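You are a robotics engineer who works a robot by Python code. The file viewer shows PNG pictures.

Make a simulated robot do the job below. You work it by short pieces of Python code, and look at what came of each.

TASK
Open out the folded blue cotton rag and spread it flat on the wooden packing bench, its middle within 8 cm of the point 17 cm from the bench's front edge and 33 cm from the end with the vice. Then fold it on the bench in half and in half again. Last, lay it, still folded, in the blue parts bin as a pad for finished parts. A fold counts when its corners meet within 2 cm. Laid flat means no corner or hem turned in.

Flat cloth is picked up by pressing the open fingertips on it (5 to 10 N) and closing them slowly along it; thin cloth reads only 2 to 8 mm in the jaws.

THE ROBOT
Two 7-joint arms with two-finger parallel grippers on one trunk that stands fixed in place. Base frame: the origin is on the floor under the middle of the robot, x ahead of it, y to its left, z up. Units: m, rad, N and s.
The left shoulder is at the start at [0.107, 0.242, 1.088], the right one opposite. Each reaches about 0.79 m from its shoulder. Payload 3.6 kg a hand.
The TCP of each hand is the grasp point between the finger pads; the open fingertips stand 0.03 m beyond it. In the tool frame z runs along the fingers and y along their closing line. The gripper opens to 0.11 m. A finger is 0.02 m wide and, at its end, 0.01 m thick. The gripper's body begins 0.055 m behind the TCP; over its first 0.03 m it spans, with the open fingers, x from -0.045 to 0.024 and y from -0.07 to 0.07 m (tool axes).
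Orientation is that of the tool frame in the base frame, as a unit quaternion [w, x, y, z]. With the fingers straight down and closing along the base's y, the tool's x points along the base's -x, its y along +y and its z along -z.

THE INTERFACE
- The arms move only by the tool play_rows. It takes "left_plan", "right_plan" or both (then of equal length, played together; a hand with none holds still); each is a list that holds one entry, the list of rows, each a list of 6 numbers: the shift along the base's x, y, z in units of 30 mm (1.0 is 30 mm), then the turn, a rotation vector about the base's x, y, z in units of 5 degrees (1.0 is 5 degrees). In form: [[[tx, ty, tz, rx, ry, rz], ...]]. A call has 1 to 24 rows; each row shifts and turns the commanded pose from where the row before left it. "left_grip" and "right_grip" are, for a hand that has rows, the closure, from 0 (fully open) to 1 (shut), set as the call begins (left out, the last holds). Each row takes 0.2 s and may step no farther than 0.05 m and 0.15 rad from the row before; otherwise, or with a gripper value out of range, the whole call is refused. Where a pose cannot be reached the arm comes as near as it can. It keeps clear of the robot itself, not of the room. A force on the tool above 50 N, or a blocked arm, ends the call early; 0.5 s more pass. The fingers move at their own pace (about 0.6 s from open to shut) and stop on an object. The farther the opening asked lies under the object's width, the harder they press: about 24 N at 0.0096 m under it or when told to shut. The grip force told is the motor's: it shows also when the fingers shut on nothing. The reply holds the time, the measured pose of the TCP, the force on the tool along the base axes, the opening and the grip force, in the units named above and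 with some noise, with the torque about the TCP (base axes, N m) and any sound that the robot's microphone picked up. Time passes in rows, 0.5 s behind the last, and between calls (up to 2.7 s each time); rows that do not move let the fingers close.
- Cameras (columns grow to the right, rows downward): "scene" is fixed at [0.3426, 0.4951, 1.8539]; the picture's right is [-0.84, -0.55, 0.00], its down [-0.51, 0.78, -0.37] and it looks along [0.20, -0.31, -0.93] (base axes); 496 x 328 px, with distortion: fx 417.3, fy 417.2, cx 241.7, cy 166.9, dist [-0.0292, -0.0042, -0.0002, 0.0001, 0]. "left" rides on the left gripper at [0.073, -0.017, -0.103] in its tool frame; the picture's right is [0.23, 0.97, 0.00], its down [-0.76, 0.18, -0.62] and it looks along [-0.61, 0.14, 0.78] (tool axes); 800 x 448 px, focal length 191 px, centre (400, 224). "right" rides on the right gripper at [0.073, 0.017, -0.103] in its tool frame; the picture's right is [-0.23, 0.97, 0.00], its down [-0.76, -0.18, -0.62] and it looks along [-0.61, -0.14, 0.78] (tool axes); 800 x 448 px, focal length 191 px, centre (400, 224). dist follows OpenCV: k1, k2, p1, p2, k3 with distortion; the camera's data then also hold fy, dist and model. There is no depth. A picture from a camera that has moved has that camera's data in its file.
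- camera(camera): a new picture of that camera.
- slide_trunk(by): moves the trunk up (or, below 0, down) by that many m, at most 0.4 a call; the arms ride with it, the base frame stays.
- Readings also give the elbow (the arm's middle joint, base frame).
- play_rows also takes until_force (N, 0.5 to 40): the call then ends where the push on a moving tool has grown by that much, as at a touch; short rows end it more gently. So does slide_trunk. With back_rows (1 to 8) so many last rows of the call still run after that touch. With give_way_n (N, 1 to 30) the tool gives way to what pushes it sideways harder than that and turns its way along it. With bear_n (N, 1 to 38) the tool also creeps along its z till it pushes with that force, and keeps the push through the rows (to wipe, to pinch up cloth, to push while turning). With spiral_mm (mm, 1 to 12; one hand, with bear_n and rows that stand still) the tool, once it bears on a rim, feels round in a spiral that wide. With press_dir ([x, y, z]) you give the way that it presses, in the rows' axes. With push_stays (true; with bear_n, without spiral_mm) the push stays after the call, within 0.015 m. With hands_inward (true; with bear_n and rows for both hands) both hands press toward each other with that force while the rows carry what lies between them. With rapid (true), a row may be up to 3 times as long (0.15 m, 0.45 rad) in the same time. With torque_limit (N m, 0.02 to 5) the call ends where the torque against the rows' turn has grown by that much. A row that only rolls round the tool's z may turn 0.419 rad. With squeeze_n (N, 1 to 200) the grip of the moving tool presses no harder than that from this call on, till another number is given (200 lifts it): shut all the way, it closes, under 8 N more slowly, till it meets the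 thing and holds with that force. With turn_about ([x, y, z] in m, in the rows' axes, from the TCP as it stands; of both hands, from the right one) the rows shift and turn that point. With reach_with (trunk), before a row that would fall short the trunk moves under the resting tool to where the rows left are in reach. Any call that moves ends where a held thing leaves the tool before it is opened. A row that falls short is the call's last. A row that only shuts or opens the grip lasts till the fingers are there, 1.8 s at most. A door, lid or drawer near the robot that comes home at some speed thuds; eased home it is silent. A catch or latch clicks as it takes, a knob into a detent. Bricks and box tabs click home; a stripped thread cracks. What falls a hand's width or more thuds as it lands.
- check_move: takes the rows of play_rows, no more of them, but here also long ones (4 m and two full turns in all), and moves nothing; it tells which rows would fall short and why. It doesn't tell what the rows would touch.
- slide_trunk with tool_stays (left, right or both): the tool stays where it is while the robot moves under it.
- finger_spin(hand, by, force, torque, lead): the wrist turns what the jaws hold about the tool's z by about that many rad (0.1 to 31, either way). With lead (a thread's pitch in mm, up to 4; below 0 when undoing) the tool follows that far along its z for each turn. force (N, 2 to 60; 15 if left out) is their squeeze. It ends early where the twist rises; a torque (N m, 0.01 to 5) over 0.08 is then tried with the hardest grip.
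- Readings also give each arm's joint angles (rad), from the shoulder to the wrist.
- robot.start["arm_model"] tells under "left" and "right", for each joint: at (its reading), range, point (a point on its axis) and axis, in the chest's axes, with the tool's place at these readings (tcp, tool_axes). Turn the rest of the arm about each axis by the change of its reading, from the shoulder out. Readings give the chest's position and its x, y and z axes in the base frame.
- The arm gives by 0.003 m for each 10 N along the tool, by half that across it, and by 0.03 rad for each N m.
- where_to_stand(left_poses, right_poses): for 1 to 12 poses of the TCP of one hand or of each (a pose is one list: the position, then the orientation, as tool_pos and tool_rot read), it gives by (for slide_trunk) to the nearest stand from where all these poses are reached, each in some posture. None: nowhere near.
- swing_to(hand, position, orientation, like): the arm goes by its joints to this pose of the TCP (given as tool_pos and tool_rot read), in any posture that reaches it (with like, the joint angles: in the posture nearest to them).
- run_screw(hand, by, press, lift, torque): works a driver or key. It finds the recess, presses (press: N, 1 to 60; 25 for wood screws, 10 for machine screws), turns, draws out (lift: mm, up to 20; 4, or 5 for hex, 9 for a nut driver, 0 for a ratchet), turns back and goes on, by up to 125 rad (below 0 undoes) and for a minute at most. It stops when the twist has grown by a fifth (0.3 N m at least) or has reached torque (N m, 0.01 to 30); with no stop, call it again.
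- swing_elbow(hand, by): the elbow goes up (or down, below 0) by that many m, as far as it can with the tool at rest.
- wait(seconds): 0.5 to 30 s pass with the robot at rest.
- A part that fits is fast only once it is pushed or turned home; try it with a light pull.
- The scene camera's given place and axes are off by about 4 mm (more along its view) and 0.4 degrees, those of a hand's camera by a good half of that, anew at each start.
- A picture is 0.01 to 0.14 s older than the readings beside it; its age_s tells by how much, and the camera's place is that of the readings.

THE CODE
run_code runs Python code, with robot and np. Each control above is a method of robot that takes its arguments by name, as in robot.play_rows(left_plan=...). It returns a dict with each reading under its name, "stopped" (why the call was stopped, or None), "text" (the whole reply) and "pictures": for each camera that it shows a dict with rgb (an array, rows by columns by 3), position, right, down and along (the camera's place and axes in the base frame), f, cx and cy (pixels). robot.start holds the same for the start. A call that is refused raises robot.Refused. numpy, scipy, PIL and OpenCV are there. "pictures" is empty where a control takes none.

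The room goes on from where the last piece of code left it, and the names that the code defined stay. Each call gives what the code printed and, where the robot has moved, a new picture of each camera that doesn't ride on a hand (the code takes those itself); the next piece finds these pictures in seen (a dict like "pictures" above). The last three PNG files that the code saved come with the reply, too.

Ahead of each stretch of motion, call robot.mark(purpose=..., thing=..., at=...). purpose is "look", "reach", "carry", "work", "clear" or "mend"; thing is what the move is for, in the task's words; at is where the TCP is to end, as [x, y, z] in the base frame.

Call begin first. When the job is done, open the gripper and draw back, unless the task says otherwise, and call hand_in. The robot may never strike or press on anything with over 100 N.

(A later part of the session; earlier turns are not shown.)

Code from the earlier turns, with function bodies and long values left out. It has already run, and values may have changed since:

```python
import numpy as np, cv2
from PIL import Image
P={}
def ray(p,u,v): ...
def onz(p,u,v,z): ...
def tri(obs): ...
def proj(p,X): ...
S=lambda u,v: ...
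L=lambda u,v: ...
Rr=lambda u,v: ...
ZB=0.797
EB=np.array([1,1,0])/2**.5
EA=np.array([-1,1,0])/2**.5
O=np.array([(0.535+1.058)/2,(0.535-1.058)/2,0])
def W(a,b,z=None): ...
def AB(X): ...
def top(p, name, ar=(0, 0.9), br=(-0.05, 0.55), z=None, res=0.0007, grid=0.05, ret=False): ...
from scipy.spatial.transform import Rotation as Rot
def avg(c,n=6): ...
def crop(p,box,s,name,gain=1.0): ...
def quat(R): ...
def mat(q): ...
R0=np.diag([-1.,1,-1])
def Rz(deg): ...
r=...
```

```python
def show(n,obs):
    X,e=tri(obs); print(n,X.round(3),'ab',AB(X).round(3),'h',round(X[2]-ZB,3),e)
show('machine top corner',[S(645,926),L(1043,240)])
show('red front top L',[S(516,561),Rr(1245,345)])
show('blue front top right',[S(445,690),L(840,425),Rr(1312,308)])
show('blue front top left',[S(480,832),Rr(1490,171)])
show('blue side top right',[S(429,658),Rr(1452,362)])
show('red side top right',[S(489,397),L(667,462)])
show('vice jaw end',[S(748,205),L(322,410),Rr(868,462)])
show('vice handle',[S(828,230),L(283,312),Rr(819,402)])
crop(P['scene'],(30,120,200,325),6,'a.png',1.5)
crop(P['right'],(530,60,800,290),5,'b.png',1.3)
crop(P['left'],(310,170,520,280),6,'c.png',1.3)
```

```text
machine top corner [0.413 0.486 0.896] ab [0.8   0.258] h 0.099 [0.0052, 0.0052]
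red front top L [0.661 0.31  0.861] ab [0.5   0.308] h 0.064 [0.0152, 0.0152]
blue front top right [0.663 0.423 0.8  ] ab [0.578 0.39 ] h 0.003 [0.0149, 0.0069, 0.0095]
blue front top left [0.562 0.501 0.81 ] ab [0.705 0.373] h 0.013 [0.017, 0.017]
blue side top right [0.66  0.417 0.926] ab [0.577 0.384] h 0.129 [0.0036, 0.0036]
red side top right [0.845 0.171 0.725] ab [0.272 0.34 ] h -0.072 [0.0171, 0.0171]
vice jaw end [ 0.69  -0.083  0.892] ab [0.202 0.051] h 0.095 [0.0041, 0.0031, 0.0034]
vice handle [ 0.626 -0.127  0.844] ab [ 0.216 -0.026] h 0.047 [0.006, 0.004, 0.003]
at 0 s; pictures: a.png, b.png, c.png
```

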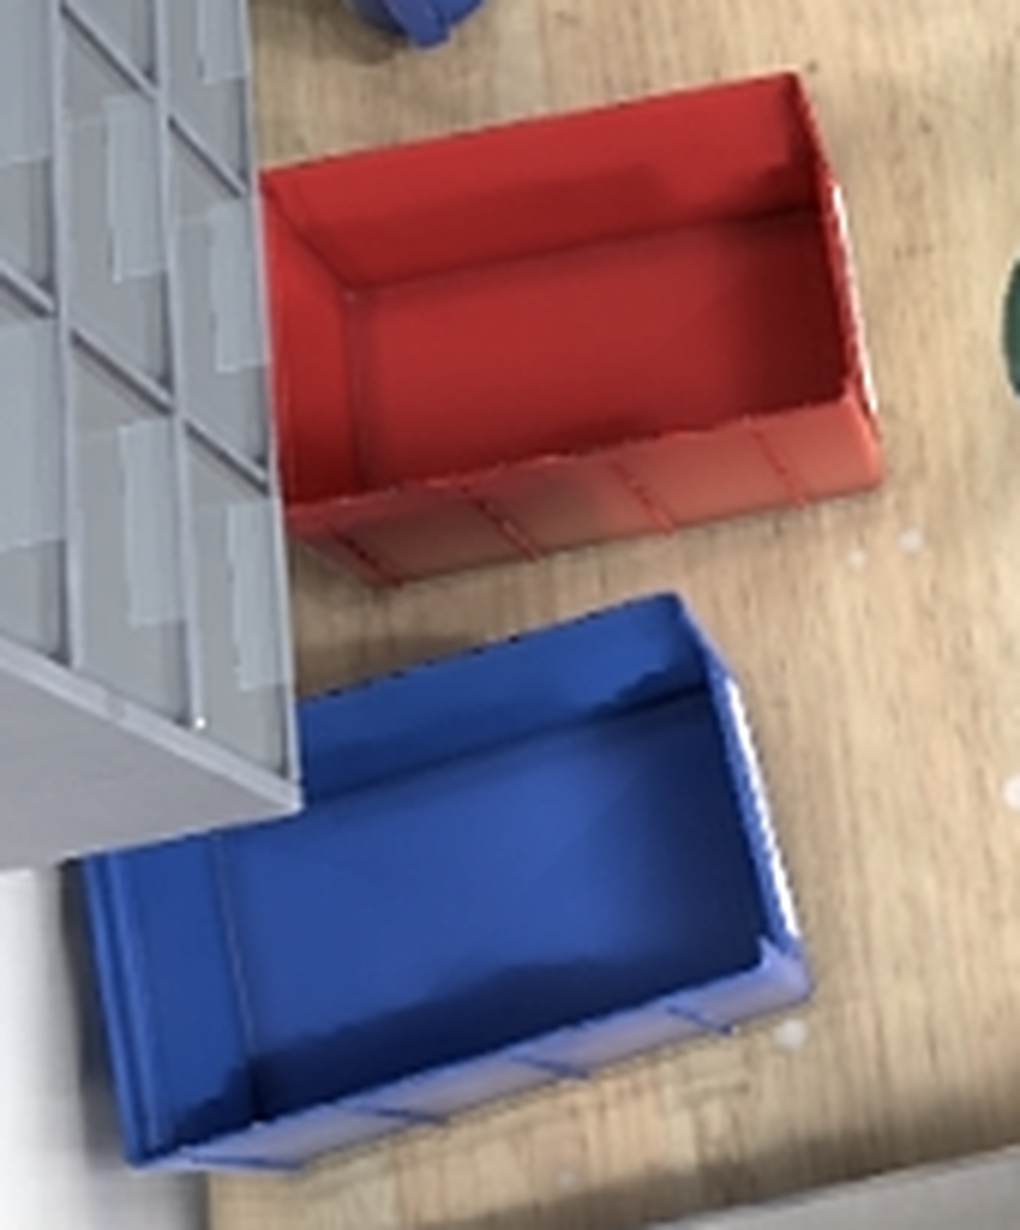

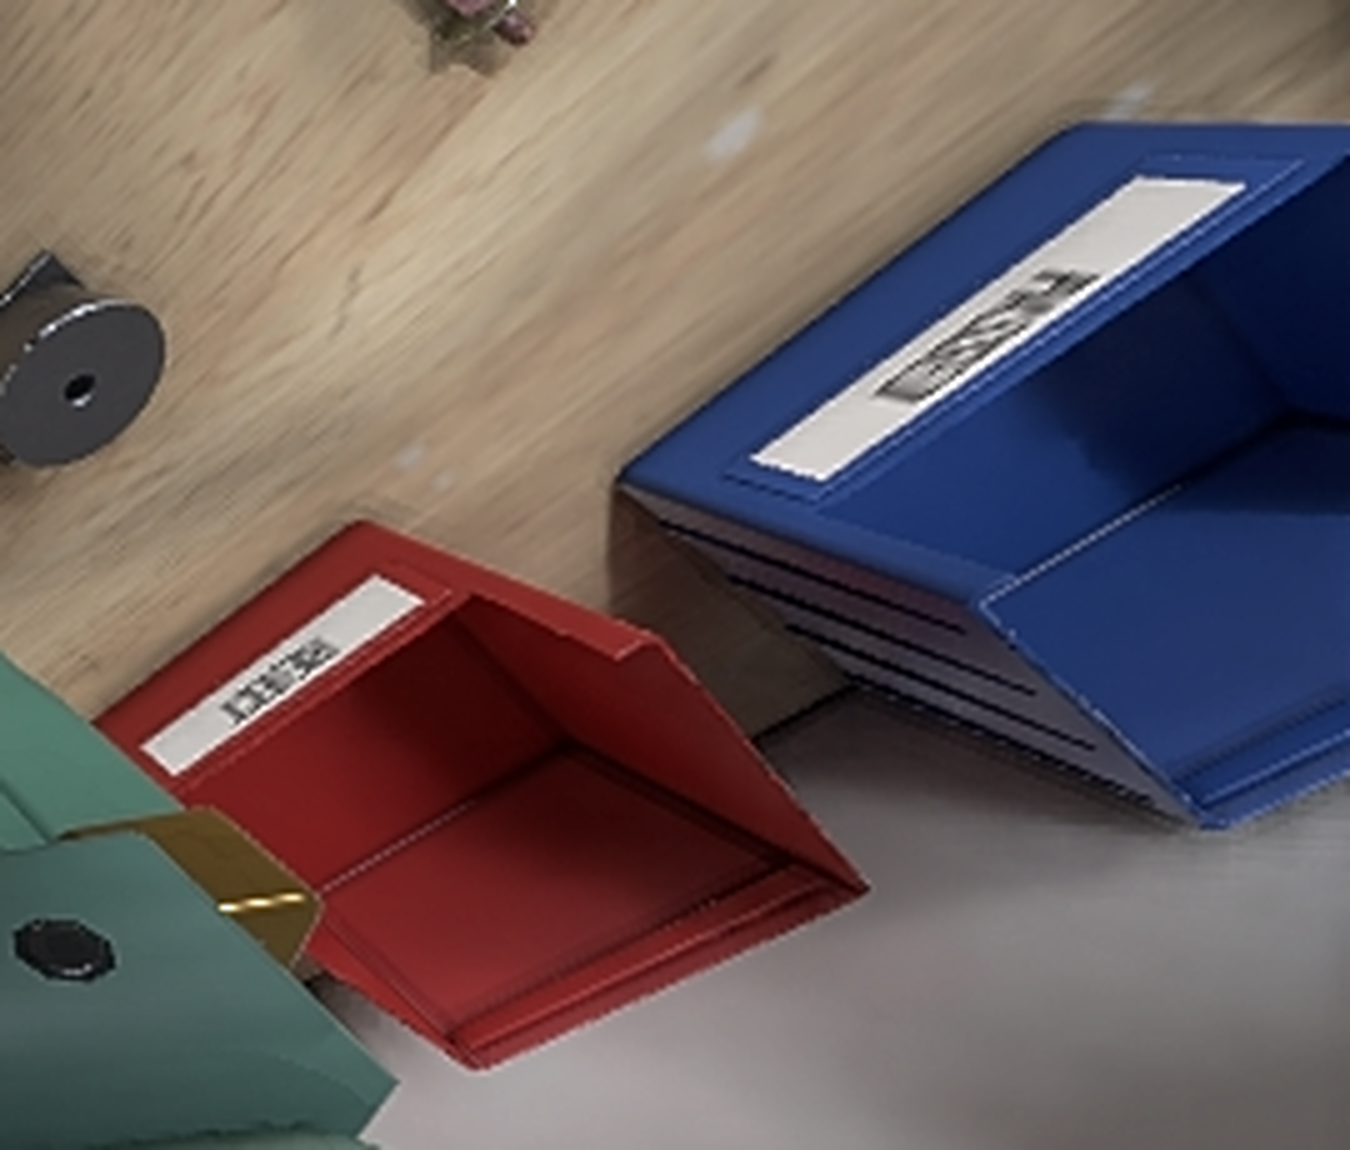

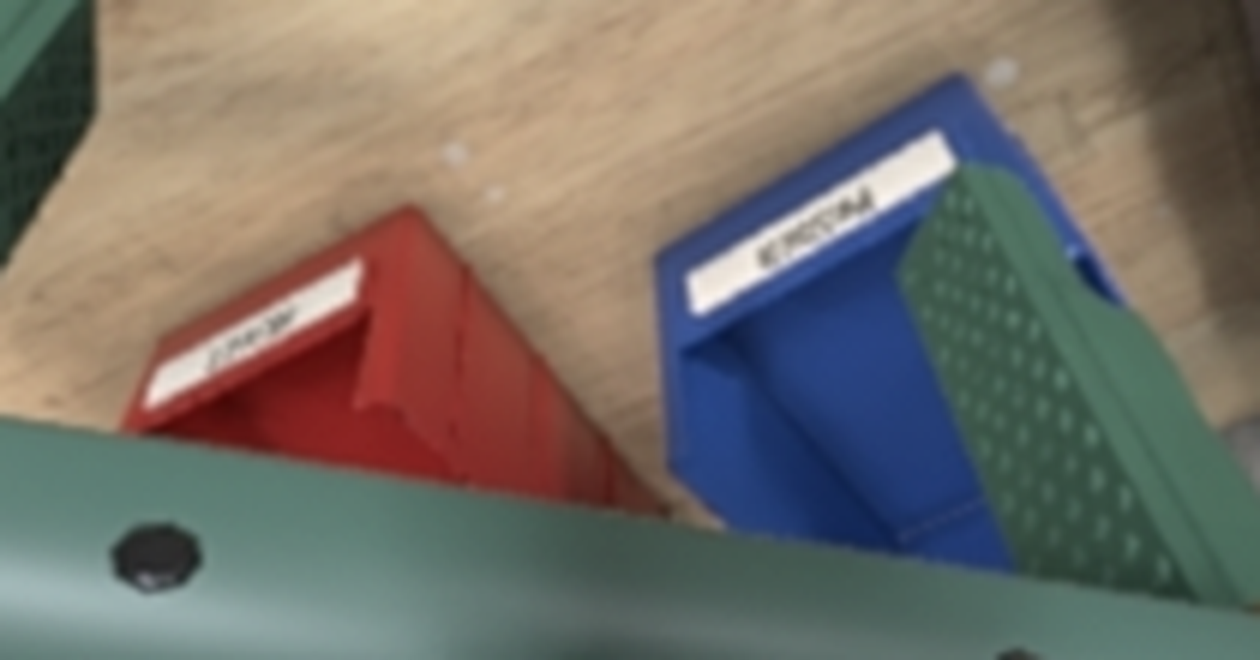

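```python
robot.mark(purpose='reach',thing='blue cotton rag',at=[0.462,-0.11,0.924])
r=robot.slide_trunk(by=-0.2)
print(r['text'])
last=r
```

```text
clock: 3.0
left_tool_pos: [0.515, 0.3247, 0.8417]
left_tool_rot: [-0.074, -0.001, 0.997, -0.001]
left_ft_force: [0.1, 0.0, 0.5]
left_torque: [0.02, 0.01, -0.03]
left_width: 0.11
left_finger_force: 0.0
left_joint angles: [2.958, 1.087, -2.131, 1.965, 2.852, -2.164, 1.55]
left_elbow: [0.3212, 0.5076, 1.0017]
right_tool_pos: [0.4606, -0.11, 0.9253]
right_tool_rot: [0.001, 0.0, 1.0, -0.001]
right_ft_force: [0.6, 0.4, 0.3]
right_torque: [0.0, 0.01, 0.03]
right_width: 0.11
right_finger_force: 0.0
right_joint angles: [2.712, 0.579, -1.438, 2.0, -1.669, 2.187, -2.391]
right_elbow: [0.4223, -0.3859, 1.0458]
trunk travel left (down, up): [-0.006, 0.757]
chest position: [0.1846, 0.0002, 0.8938]
chest axes: [[0.8619, -0.0001, -0.5071], [0.0, 1.0, -0.0001], [0.5071, 0.0001, 0.8619]]
the left hand was carried 0.046 m aside
at 3 s; pictures: scene
```

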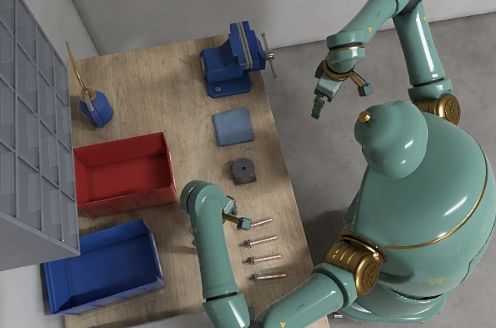

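```python
P0=dict(P)
P={c:avg(c,5) for c in ['scene','left','right']}
for c in ['left','right']:
    crop(P[c],(0,0,800,448),2,c+'.png')
top(P['scene'],'t.png')
AM=robot.start['arm_model']
def fk(hand,q,chest=None,allpts=False):
    m=AM[hand]; R=np.eye(3); t=np.zeros(3); pts=[];axs=[]
    for i in range(7):
        ax=np.array(m['axis'][i]); ax=ax/np.linalg.norm(ax); p=np.array(m['point'][i])
        pts.append(R@p+t); axs.append(R@ax)
        Ri=Rot.from_rotvec(ax*(q[i]-m['at'][i])).as_matrix()
        t=t+R@(p-Ri@p); R=R@Ri
    X=R@np.array(m['tcp'])+t; T=R@np.array(m['tool_axes']).T
    cp,ca=chest if chest is not None else (np.array(last['chest position']),np.array(last['chest axes']).T)
    X=ca@X+cp; T=ca@T; pts=np.array(pts)@ca.T+cp; axs=np.array(axs)@ca.T
    return (X,T,pts,axs) if allpts else (X,T)
for h in ['left','right']:
    X,T,pts,axs=fk(h,last[h+'_joint angles'],allpts=True); print(h,X.round(4),last[h+'_tool_pos'],np.round(quat(T),3),last[h+'_tool_rot']); print(pts.round(3))
```

```text
left [0.5166 0.3232 0.8432] [0.515, 0.3247, 0.8417] [-0.073  0.     0.997 -0.   ] [-0.074, -0.001, 0.997, -0.001]
[[0.201 0.174 0.884]
 [0.201 0.242 0.884]
 [0.23  0.325 0.917]
 [0.322 0.507 1.   ]
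 [0.406 0.461 1.018]
 [0.544 0.323 1.031]
 [0.536 0.323 0.977]]
right [ 0.4629 -0.1101  0.9261] [0.4606, -0.11, 0.9253] [-0.    -0.     1.    -0.001] [0.001, 0.0, 1.0, -0.001]
[[ 0.201 -0.174  0.884]
 [ 0.201 -0.242  0.884]
 [ 0.265 -0.293  0.929]
 [ 0.426 -0.388  1.046]
 [ 0.453 -0.302  1.081]
 [ 0.463 -0.11   1.116]
 [ 0.463 -0.11   1.061]]
at 3 s; pictures: left.png, right.png, t.png
```

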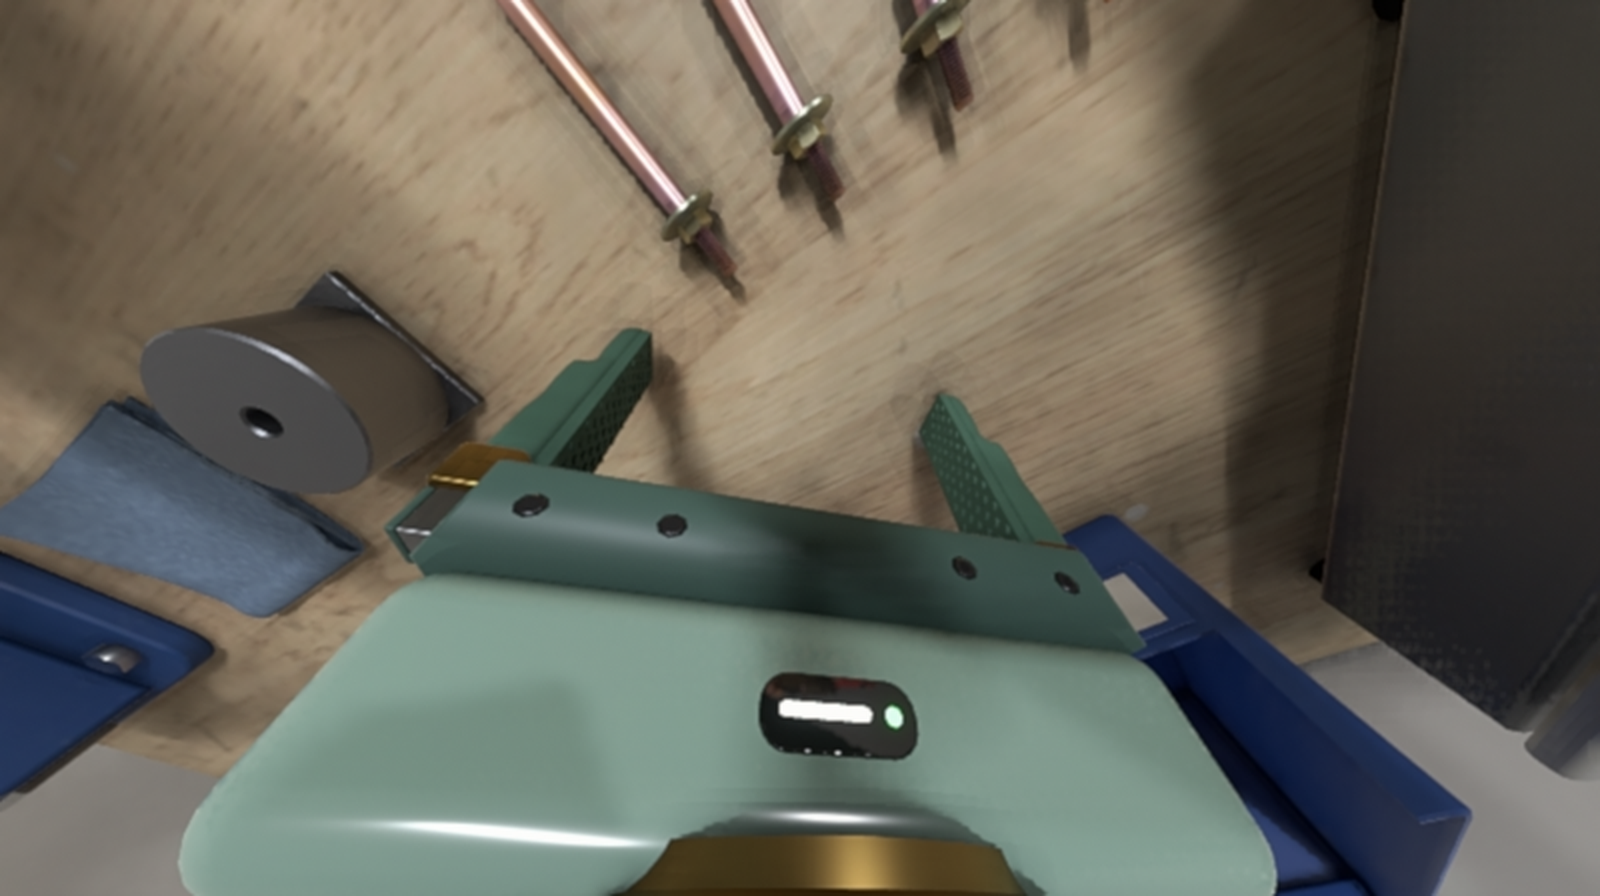

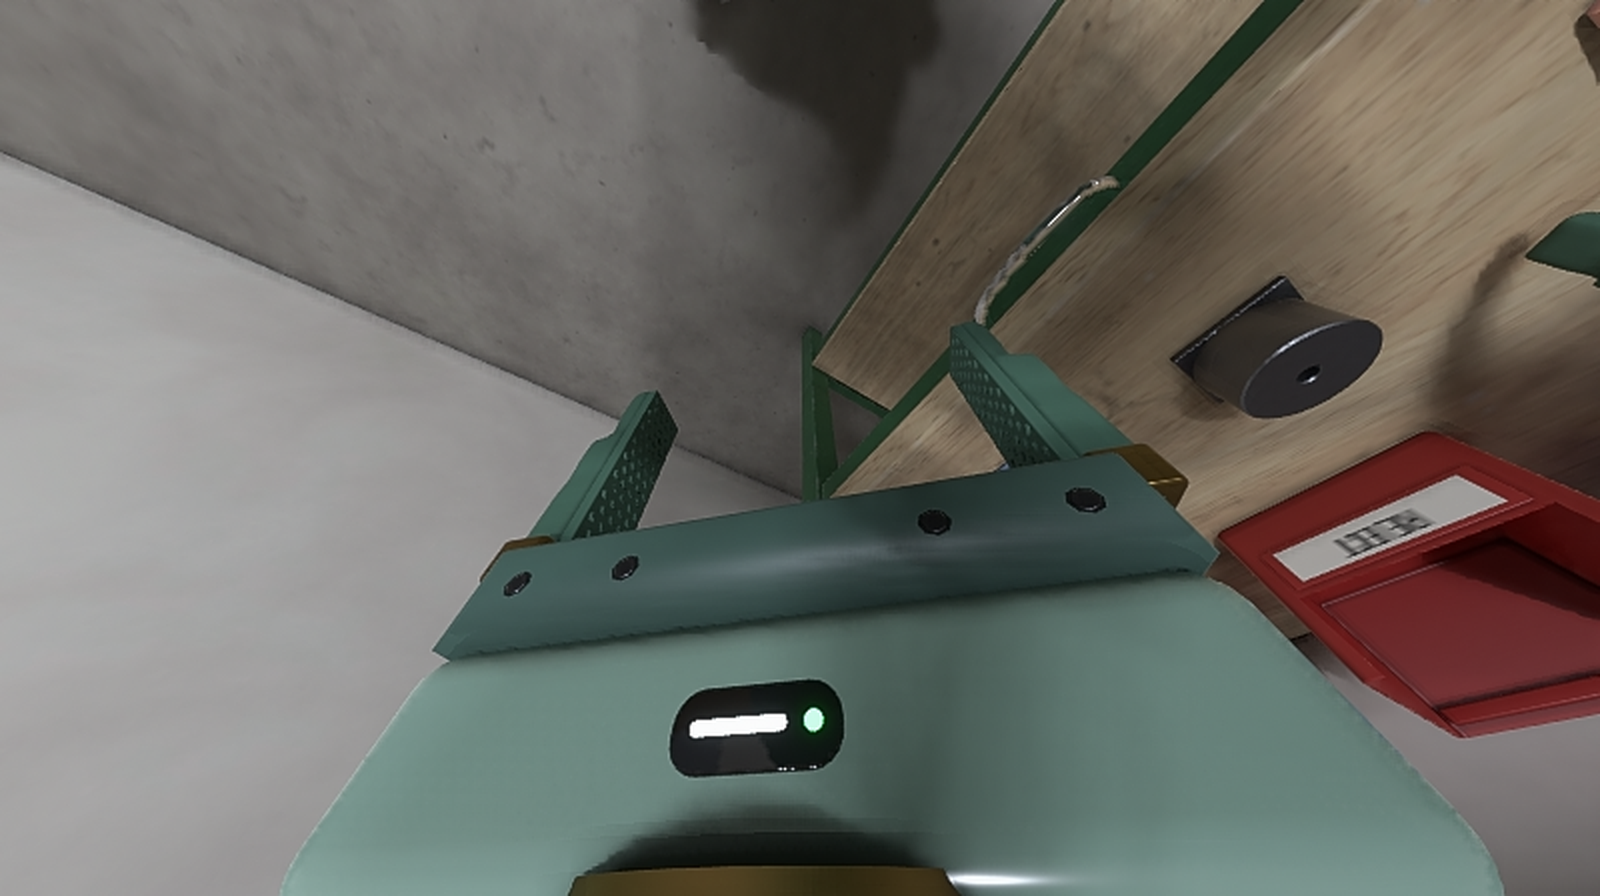

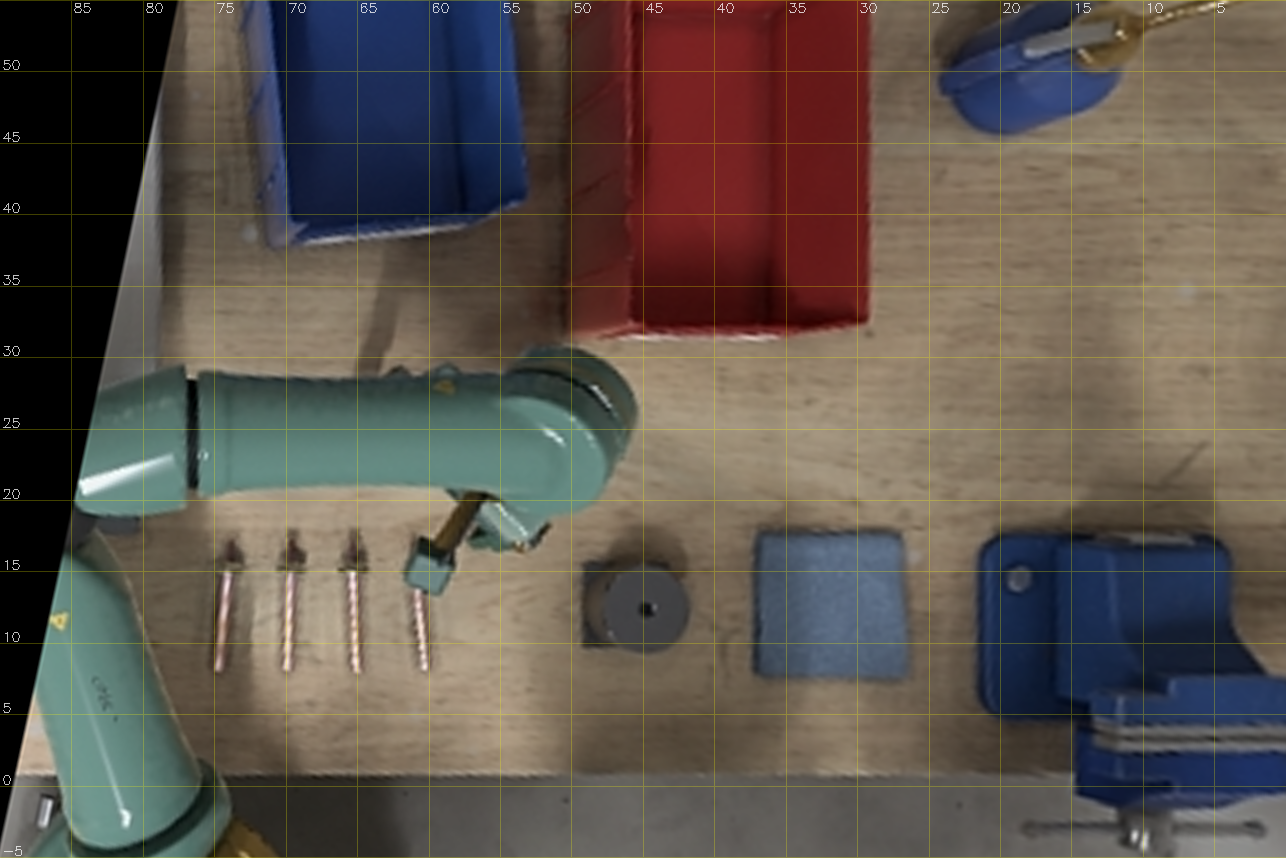

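```python
P['left']=avg('left',12)
crop(P['left'],(0,185,200,325),7,'a.png',1.7)
crop(P['left'],(115,235,195,315),14,'b.png',2.0)
crop(P['left'],(25,185,105,245),14,'c.png',2.0)
```

```text
at 3 s; pictures: a.png, b.png, c.png
```

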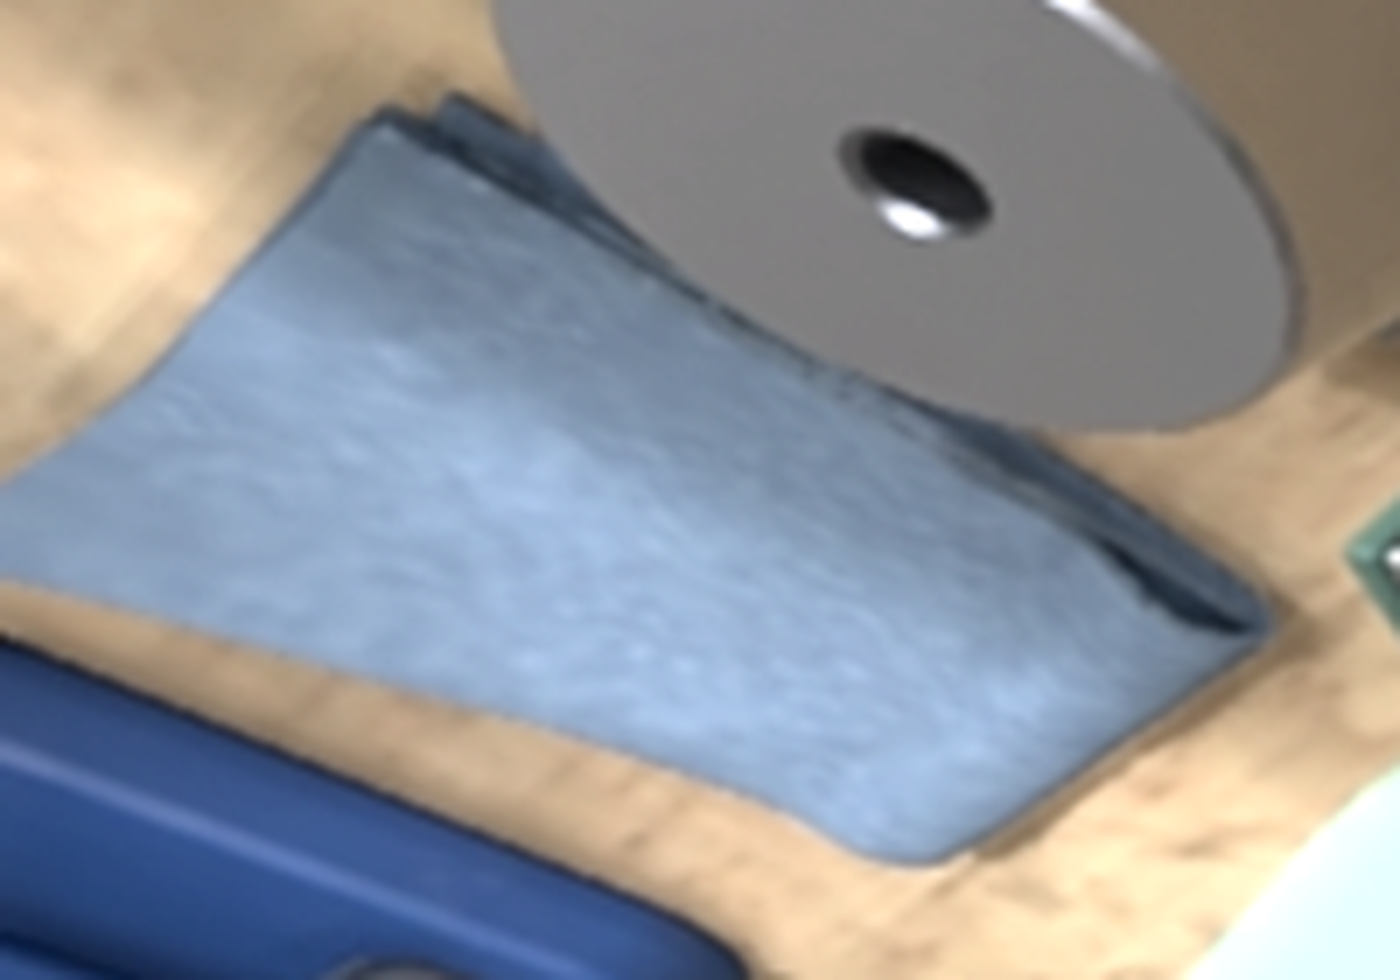

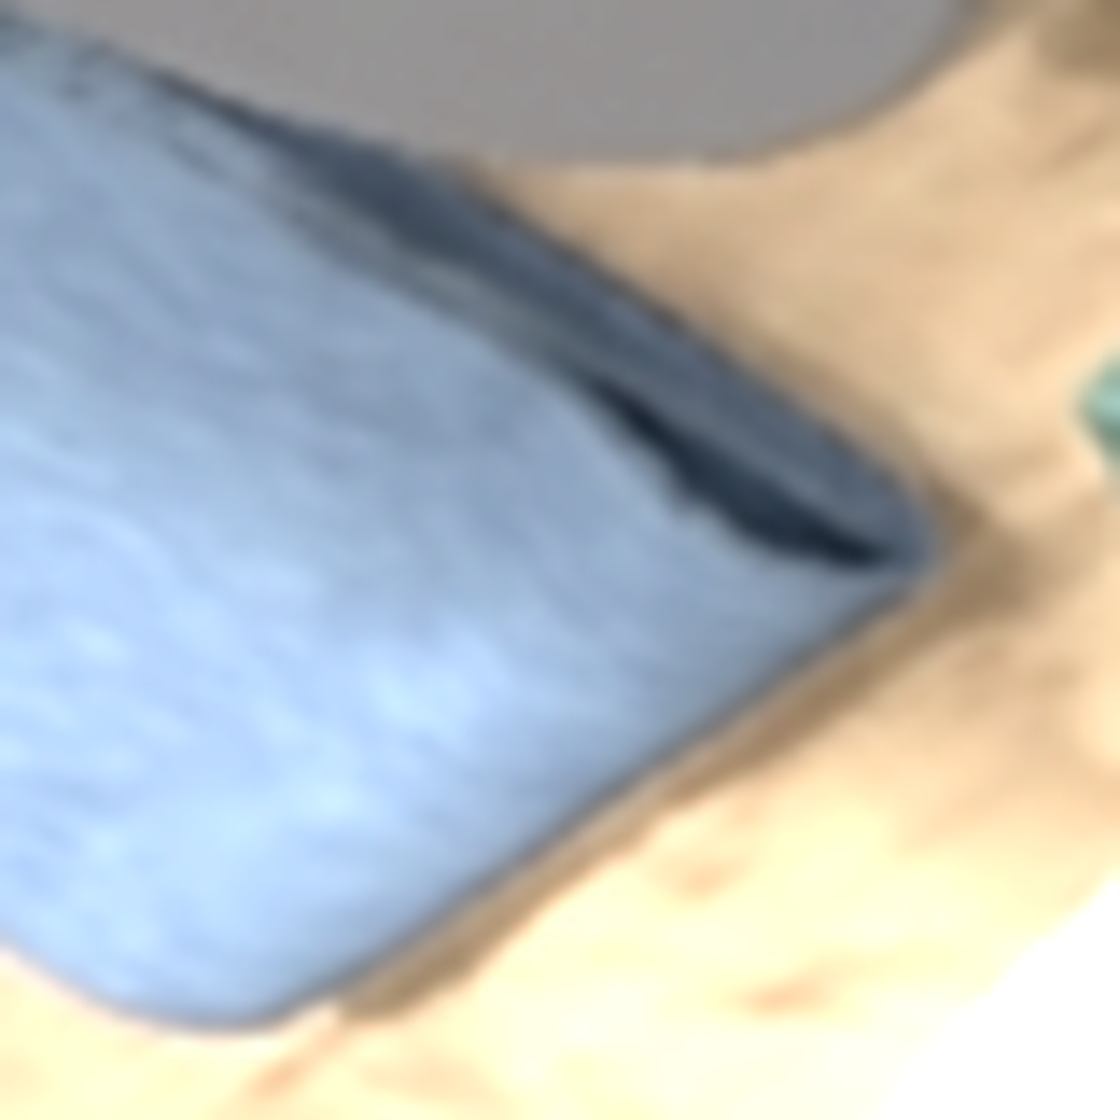

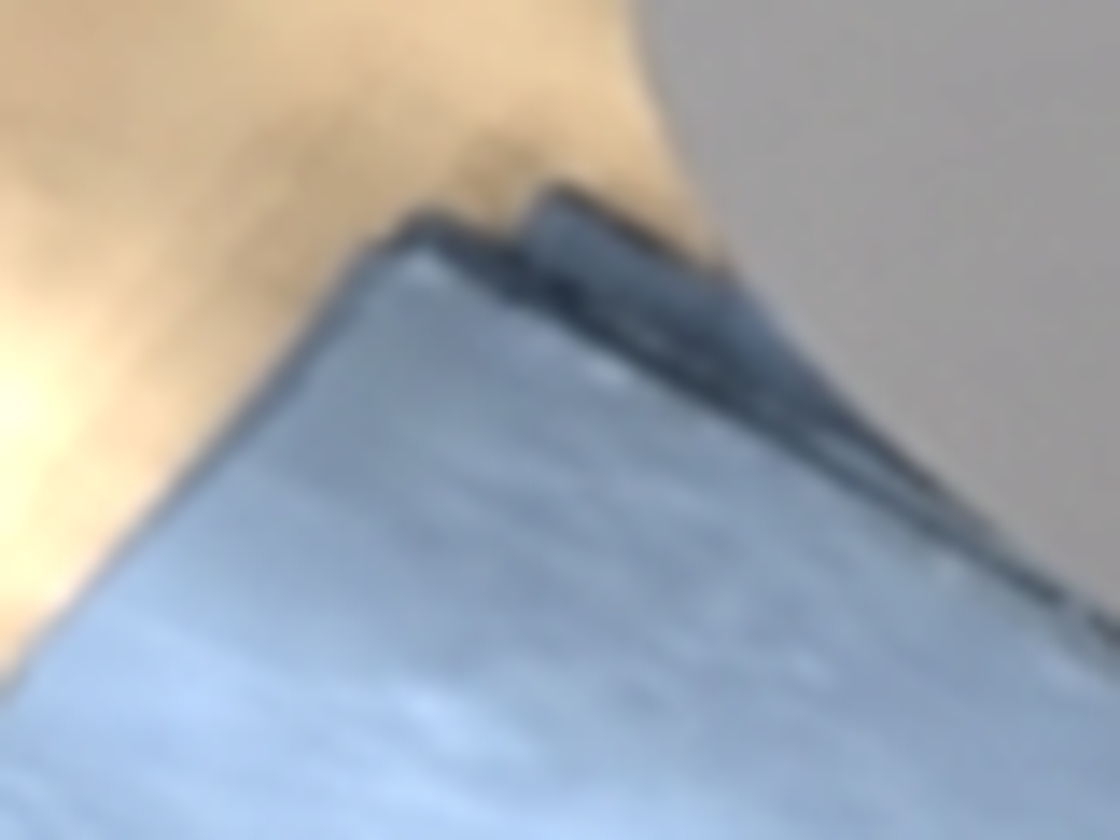

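```python
from scipy.interpolate import PchipInterpolator, CubicSpline
from scipy.spatial.transform import Slerp
def pose(h): return np.array(last[h+'_tool_pos']), mat(last[h+'_tool_rot'])
def ori(yaw,tilt=0,roll=0):
    # yaw about z from the standard down pose; tilt>0 points the fingers away from the camera side; roll about tool x
    return Rz(yaw)@R0@Rot.from_euler('y',-tilt,degrees=True).as_matrix()@Rot.from_euler('x',roll,degrees=True).as_matrix()
def TIP(a,b,h,R): return W(a,b,ZB+h)-0.03*R[:,2]
def tipof(h):
    X,R=pose(h); T=X+0.03*R[:,2]; return np.r_[AB(T),T[2]-ZB]
def samples(start,wps,n,ease=True,ts=None):
    Ps=np.array([start[0]]+[w[0] for w in wps]); Rs=Rot.from_matrix([start[1]]+[w[1] for w in wps])
    if ts is None:
        d=np.linalg.norm(np.diff(Ps,axis=0),axis=1)+0.1*(Rs[1:]*Rs[:-1].inv()).magnitude()+1e-6
        s=np.r_[0,np.cumsum(d)]/d.sum()
    else: s=np.r_[0,ts]
    u=np.arange(n+1)/n
    if ease: u=0.45*u+0.55*(3*u**2-2*u**3)
    u=np.clip(u,0,1)
    return PchipInterpolator(s,Ps,axis=0)(u), Slerp(s,Rs)(u)
def torows(Pp,Rp):
    dp=np.diff(Pp,axis=0)/0.03; dr=(Rp[1:]*Rp[:-1].inv()).as_rotvec()/np.radians(5)
    return np.hstack([dp,dr]).round(4).tolist()
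def rows(h,wps,n,ease=True,ts=None,start=None): return torows(*samples(start or pose(h),wps,n,ease,ts))
def status(r=None):
    r=r or last
    for h in ['left','right']:
        X=np.array(r[h+'_tool_pos']);R=mat(r[h+'_tool_rot']);T=X+.03*R[:,2]
        print(h,'tip',np.r_[AB(T),T[2]-ZB].round(4),'F',r[h+'_ft_force'],'w',r[h+'_width'],'gf',r[h+'_finger_force'],'q',r[h+'_joint angles'])
    keys=[k for k in r if k not in('text','pictures')]
    extra=[l for l in r['text'].split('\n') if l.split(':')[0] not in keys]
    print('clock',r['clock'],'stopped',r['stopped'],extra,'chest',r['chest position'])
def play(**kw):
    global last
    for k in ['left_plan','right_plan']:
        if k in kw: kw[k]=[kw[k]]
    last=robot.play_rows(**kw); return last
def check(**kw):
    for k in ['left_plan','right_plan']:
        if k in kw: kw[k]=[kw[k]]
    r=robot.check_move(**kw); print('check:',r['text']); return r
def G(w): return float(np.clip(1-w/0.11,0,1))
R1=ori(45)
print(R1.round(2))
tgt=TIP(.325,.085,.045,R1)
rw=rows('right',[(TIP(.335,-0.02,.085,ori(25)),ori(25)),(tgt,R1)],10)
check(right_plan=rw)
```

```text
[[-0.71 -0.71  0.  ]
 [-0.71  0.71  0.  ]
 [ 0.    0.   -1.  ]]
check: right hand would fall short: row 6, 7, 8, 9, 10 (row 6: joint 7 at its end (1 is at the shoulder); short by 0.009 m and 0.035 rad; another posture of the arm reaches the last pose; with reach_with the robot looks for a place from which the rows are in reach)
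at 3 s; pictures: scene
```

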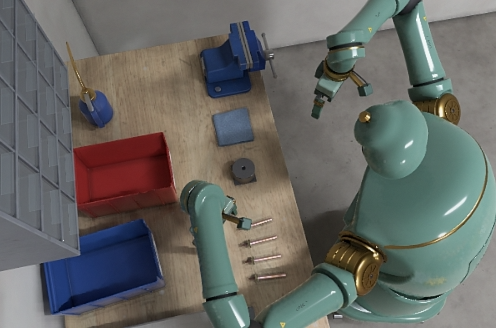

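```python
def ik(hand,X,R,q0,iters=120,marg=0.03,center=0.0):
    rg=np.array(AM[hand]['range']); q=np.array(q0,float); lo=rg[:,0]+marg; hi=rg[:,1]-marg
    q=np.clip(q,lo,hi)
    for it in range(iters):
        x,T,pts,axs=fk(hand,q,allpts=True)
        e=np.r_[X-x,0.3*Rot.from_matrix(R@T.T).as_rotvec()]
        if np.linalg.norm(e)<2e-4: break
        J=np.vstack([np.cross(axs,x-pts).T,0.3*axs.T])
        w=np.ones(7)
        for k in range(3):
            Jw=J*w; dq=w*(Jw.T@np.linalg.solve(Jw@Jw.T+3e-4*np.eye(6),e))
            bad=((q>=hi-1e-6)&(dq>0))|((q<=lo+1e-6)&(dq<0))
            if not bad.any(): break
            w[bad]=0
        m=np.abs(dq).max()
        if m>0.3: dq*=0.3/m
        q=np.clip(q+dq,lo,hi)
    return q,np.linalg.norm(e)
rng=np.random.default_rng(0)
def allik(hand,X,R,n=30):
    rg=np.array(AM[hand]['range']); out=[]
    for i in range(n):
        q,e=ik(hand,X,R,rng.uniform(rg[:,0],rg[:,1]),60)
        if e<1e-3: out.append(q)
    return out
for q in sorted(allik('right',tgt,R1,40),key=lambda q:q[4]): print(q.round(2), fk('right',q,allpts=True)[2][3].round(3))
print('left')
R2=ori(-45)
for q in sorted(allik('left',TIP(.36,.17,0,R2),R2,40),key=lambda q:q[4]): print(q.round(2), fk('left',q,allpts=True)[2][3].round(3))
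```

```text
[ 2.25 -0.03 -1.15  1.16 -2.74  2.68  2.43] [ 0.507 -0.206  0.941]
[ 2.28 -0.02 -1.21  1.16 -2.6   2.59  2.51] [ 0.506 -0.21   0.95 ]
[ 2.94 -0.16 -2.34  1.16 -0.91  1.63  2.69] [ 0.421 -0.172  1.096]
[ 2.24 -0.03 -1.13  1.16  2.69 -2.73  1.6 ] [ 0.508 -0.204  0.938]
[ 2.54  0.02 -1.64  1.16  2.71 -2.09  1.07] [ 0.485 -0.22   1.015]
[ 2.22 -0.04 -1.11  1.16  2.71 -2.78  1.64] [ 0.508 -0.203  0.934]
[ 2.21 -0.05 -1.08  1.16  2.74 -2.83  1.69] [ 0.508 -0.201  0.931]
left
[ 2.15  0.37 -1.21  1.4  -2.62  2.56  2.37] [0.501 0.329 0.91 ]
[ 2.16  0.37 -1.22  1.4  -2.6   2.54  2.38] [0.501 0.329 0.911]
[ 2.16  0.37 -1.22  1.4  -2.6   2.54  2.38] [0.501 0.329 0.911]
[ 2.11  0.35 -1.14  1.4   2.62 -2.67  1.37] [0.503 0.324 0.899]
[ 2.09  0.35 -1.11  1.4   2.64 -2.72  1.41] [0.504 0.323 0.895]
[ 2.66  0.35 -2.01  1.4   2.67 -1.76  0.66] [0.464 0.324 1.033]
[ 2.07  0.33 -1.08  1.4   2.68 -2.79  1.48] [0.505 0.32  0.889]
[ 2.07  0.33 -1.07  1.4   2.69 -2.81  1.49] [0.505 0.319 0.888]
[ 2.06  0.33 -1.06  1.4   2.71 -2.83  1.51] [0.505 0.319 0.887]
[ 2.06  0.33 -1.06  1.4   2.71 -2.83  1.51] [0.505 0.319 0.887]
[ 2.82  0.25 -2.3   1.4   2.83 -1.55  0.44] [0.445 0.297 1.073]
at 3 s; pictures: none, as the robot has not moved
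```

```python
C=lambda x0,y0,s,u,v:(x0+(u+.5)/s-.5,y0+(v+.5)/s-.5)
def showab(n,p,u,v,h=0): print(n,AB(onz(p,u,v,ZB+h)).round(4))
showab('L1 free corner',P['left'],*C(25,185,14,555,185),0.001)
showab('L4 free corner',P['left'],*C(25,185,14,425,245),0.007)
showab('fold end',P['left'],*C(115,235,14,925,545),0.005)
show('L4 corner',[(P['left'],*C(25,185,14,425,245)),(P0['left'],*C(218,140,14,545,135)),(P0['right'],*C(448,150,14,520,118))])
show('L1 corner',[(P['left'],*C(25,185,14,555,185)),(P0['left'],*C(218,140,14,575,120)),(P0['right'],*C(448,150,14,522,102))])
show('cyl plate corner',[(P['left'],*C(0,0,2,333,272)),(P['right'],*C(0,0,2,1281,277)),(P0['right'],*C(430,100,8,876,84)),(P0['left'],*C(200,110,8,850,100))])
show('cyl hole',[(P['left'],*C(0,0,2,262,423)),(P['right'],*C(0,0,2,1309,375)),(P0['right'],*C(430,100,8,928,303)),(P0['left'],*C(200,110,8,796,330))])
show('bolt tip',[(P['left'],*C(0,0,2,732,272)),(P0['left'],*C(0,0,2,760,243)),(P0['right'],*C(0,0,2,1270,134))])
show('spot',[(P['left'],*C(0,0,2,1135,512)),(P0['left'],*C(310,170,6,1001,70)),(P0['right'],*C(530,60,5,1128,98))])
RL=ori(-45)
wp=[(TIP(.56,.19,.075,ori(-10)),ori(-10)),(TIP(.43,.125,.085,ori(-33)),ori(-33)),(TIP(.325,.093,.04,RL),RL)]
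rw=rows('left',wp,14)
check(left_plan=rw)
def sim(h,wps,n=10,q0=None,start=None):
    q=np.array(last[h+'_joint angles'] if q0 is None else q0); Pp,Rp=samples(start or pose(h),wps,n)
    for X,R in zip(Pp[1:],Rp[1:]):
        q,e=ik(h,X,R.as_matrix(),q,marg=0.005); el=fk(h,q,allpts=True)[2][3]
        print(AB(X).round(3),round(X[2]-ZB,3),q.round(2),'err',round(e,4),'elbow',AB(el).round(2),round(el[2]-ZB,2))
    return q
sim('left',wp,7)
```

```text
L1 free corner [0.3748 0.0691]
L4 free corner [0.3744 0.0703]
fold end [0.3735 0.1674]
L4 corner [0.578 0.057 0.806] ab [0.379 0.07 ] h 0.009 [0.0017, 0.0005, 0.0022]
L1 corner [0.577 0.058 0.801] ab [0.381 0.071] h 0.004 [0.0009, 0.0006, 0.0015]
cyl plate corner [0.506 0.155 0.802] ab [0.5   0.089] h 0.005 [0.0021, 0.0015, 0.0013, 0.0005]
cyl hole [0.547 0.155 0.84 ] ab [0.47  0.118] h 0.043 [0.002, 0.0011, 0.0014, 0.001]
bolt tip [0.472 0.291 0.814] ab [0.62  0.161] h 0.017 [0.0036, 0.0025, 0.0021]
spot [0.543 0.517 0.803] ab [0.73  0.371] h 0.006 [0.0027, 0.0008, 0.0026]
check: left hand would fall short: row 1, 2 (row 1: joint 1, 5 at its end (1 is at the shoulder); short by 0.009 m and 0.017 rad; another posture of the arm reaches the last pose; with reach_with the robot looks for a place from which the rows are in reach)
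[0.595 0.207] 0.075 [ 2.96  1.04 -2.06  1.96  2.86 -2.16  1.53] err 0.0064 elbow [0.87 0.21] 0.21
[0.563 0.191] 0.104 [ 2.96  0.95 -1.97  1.92  2.86 -2.13  1.48] err 0.0043 elbow [0.85 0.2 ] 0.23
[0.515 0.167] 0.111 [ 2.96  0.78 -1.98  1.85  2.86 -2.01  1.31] err 0.0018 elbow [0.8  0.19] 0.26
[0.458 0.137] 0.115 [ 2.84  0.61 -1.84  1.72  2.86 -2.03  1.24] err 0.0002 elbow [0.74 0.19] 0.26
[0.403 0.115] 0.111 [ 2.75  0.44 -1.79  1.57  2.83 -2.03  1.14] err 0.0001 elbow [0.68 0.18] 0.26
[0.357 0.101] 0.089 [ 2.66  0.3  -1.75  1.43  2.76 -2.01  1.05] err 0.0001 elbow [0.64 0.17] 0.24
[0.325 0.093] 0.07 [ 2.59  0.21 -1.73  1.33  2.71 -2.    0.98] err 0.0 elbow [0.61 0.16] 0.23
at 3 s; pictures: scene
```

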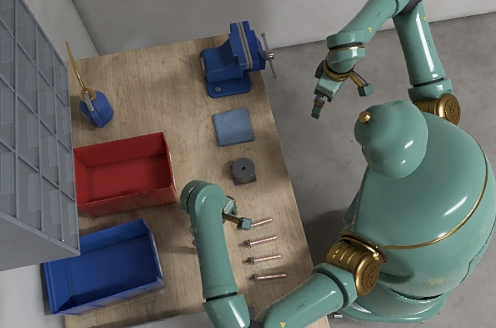

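```python
Ra=ori(-8,-9); Rb=ori(-28,-4)
print(pose('left')[1].round(2), ori(0,-8.5).round(2))
wp=[(TIP(.52,.205,.042,Ra),Ra),(TIP(.41,.165,.065,Rb),Rb),(TIP(.325,.093,.04,RL),RL)]
rw=rows('left',wp,14)
c=check(left_plan=rw)
if 'short' not in c['text']:
    robot.mark(purpose='reach',thing='blue cotton rag, front edge',at=wp[-1][0].round(3).tolist())
    play(left_plan=rw,left_grip=G(0.03)); status()
    P={c:avg(c,5) for c in ['scene','left']}
    crop(P['left'],(0,0,800,448),2,'left.png',1.2)
    crop(P['left'],(280,110,560,290),5,'a.png',1.5)
```

```text
[[-0.99 -0.   -0.15]
 [-0.    1.   -0.  ]
 [ 0.15 -0.   -0.99]] [[-0.99  0.   -0.15]
 [ 0.    1.    0.  ]
 [ 0.15  0.   -0.99]]
check: left hand would fall short: row 3, 4 (row 3: joint 1, 5 at its end (1 is at the shoulder); short by 0.012 m and 0.017 rad; another posture of the arm reaches the last pose; with reach_with the robot looks for a place from which the rows are in reach)
at 3 s; pictures: scene
```

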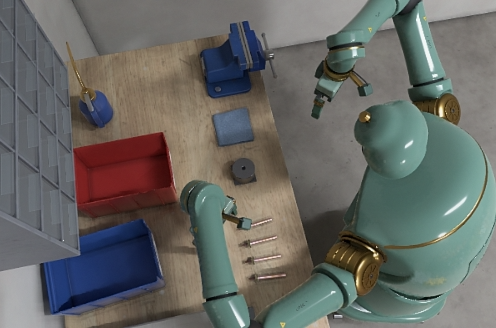

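```python
def leanR(yaw,la=0,lb=0):
    # fingers pointing toward +a by la degrees and toward +b by lb degrees
    v=np.radians(la)*np.cross([0,0,-1.],EA)+np.radians(lb)*np.cross([0,0,-1.],EB)
    return Rot.from_rotvec(v).as_matrix()@Rz(yaw)@R0
print(leanR(0,10,0)[:,2]@EA, leanR(0,0,10)[:,2]@EB)
q0=np.array(last['left_joint angles'])
def bestmargin(h,X,R,q0):
    best=None
    for m in [0.3,0.2,0.15,0.1,0.06,0.03,0.0]:
        q,e=ik(h,X,R,q0,marg=m,iters=60)
        if e<1e-3: return m,q
    return -round(e,3),q
for (a,b,h) in [(.56,.2,.04),(.5,.19,.055),(.42,.16,.065),(.325,.093,.0),(.325,.26,.0),(.325,.18,.1)]:
    print((a,b,h))
    for la in [-15,0,15]:
        print('  la',la,[bestmargin('left',TIP(a,b,h,leanR(-30,la,lb)),leanR(-30,la,lb),q0)[0] for lb in [-20,-10,0,10,20]])
```

```text
0.1736481776669303 0.1736481776669303
(0.56, 0.2, 0.04)
  la -15 [0.0, 0.15, 0.2, 0.3, 0.15]
  la 0 [np.float64(-0.039), np.float64(-0.005), 0.1, 0.2, 0.2]
  la 15 [np.float64(-0.074), np.float64(-0.042), np.float64(-0.013), 0.03, 0.1]
(0.5, 0.19, 0.055)
  la -15 [0.03, 0.15, 0.3, 0.3, 0.3]
  la 0 [np.float64(-0.042), np.float64(-0.008), 0.1, 0.2, 0.2]
  la 15 [np.float64(-0.093), np.float64(-0.071), np.float64(-0.027), 0.0, 0.1]
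(0.42, 0.16, 0.065)
  la -15 [0.1, 0.2, 0.3, 0.3, 0.3]
  la 0 [np.float64(-0.037), np.float64(-0.005), 0.06, 0.2, 0.2]
  la 15 [np.float64(-0.102), np.float64(-0.077), np.float64(-0.047), np.float64(-0.019), 0.03]
(0.325, 0.093, 0.0)
  la -15 [0.3, 0.3, 0.3, 0.3, 0.3]
  la 0 [0.15, 0.2, 0.3, 0.3, 0.3]
  la 15 [np.float64(-0.044), np.float64(-0.028), np.float64(-0.005), 0.06, 0.1]
(0.325, 0.26, 0.0)
  la -15 [0.3, 0.3, 0.3, 0.3, 0.3]
  la 0 [np.float64(-0.013), 0.3, 0.3, 0.3, 0.3]
  la 15 [np.float64(-0.052), np.float64(-0.036), np.float64(-0.014), 0.3, 0.3]
(0.325, 0.18, 0.1)
  la -15 [0.15, 0.3, 0.3, 0.3, 0.3]
  la 0 [np.float64(-0.026), np.float64(-0.012), 0.06, 0.2, 0.3]
  la 15 [np.float64(-0.079), np.float64(-0.059), np.float64(-0.039), np.float64(-0.026), np.float64(-0.005)]
at 3 s; pictures: none, as the robot has not moved
```

```python
Ra=leanR(-12,-4,2); Rb=leanR(-30,-6,2)
wp=[(TIP(.52,.20,.05,Ra),Ra),(TIP(.41,.155,.068,Rb),Rb),(TIP(.325,.093,.04,RL),RL)]
rw=rows('left',wp,14)
c=check(left_plan=rw)
if 'short' not in c['text']:
    robot.mark(purpose='reach',thing='blue cotton rag, front edge',at=wp[-1][0].round(3).tolist())
    play(left_plan=rw,left_grip=G(0.03)); status()
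    P={c:avg(c,5) for c in ['scene','left']}
    crop(P['left'],(0,0,800,448),2,'left.png',1.2)
    crop(P['left'],(280,110,560,290),5,'a.png',1.5)
```

```text
check: every row is in reach
left tip [0.3244 0.0923 0.0413] F [0.3, 1.1, 0.3] w 0.0299 gf 0.0 q [2.513, 0.209, -1.607, 1.318, 2.681, -2.129, 1.075]
right tip [ 0.3429 -0.1289  0.0989] F [0.1, -0.5, 0.2] w 0.11 gf 0.0 q [2.716, 0.581, -1.438, 1.998, -1.669, 2.189, -2.393]
clock 6.9 stopped None [] chest [0.1838, -0.0001, 0.8935]
at 7 s; pictures: scene, left.png, a.png
```

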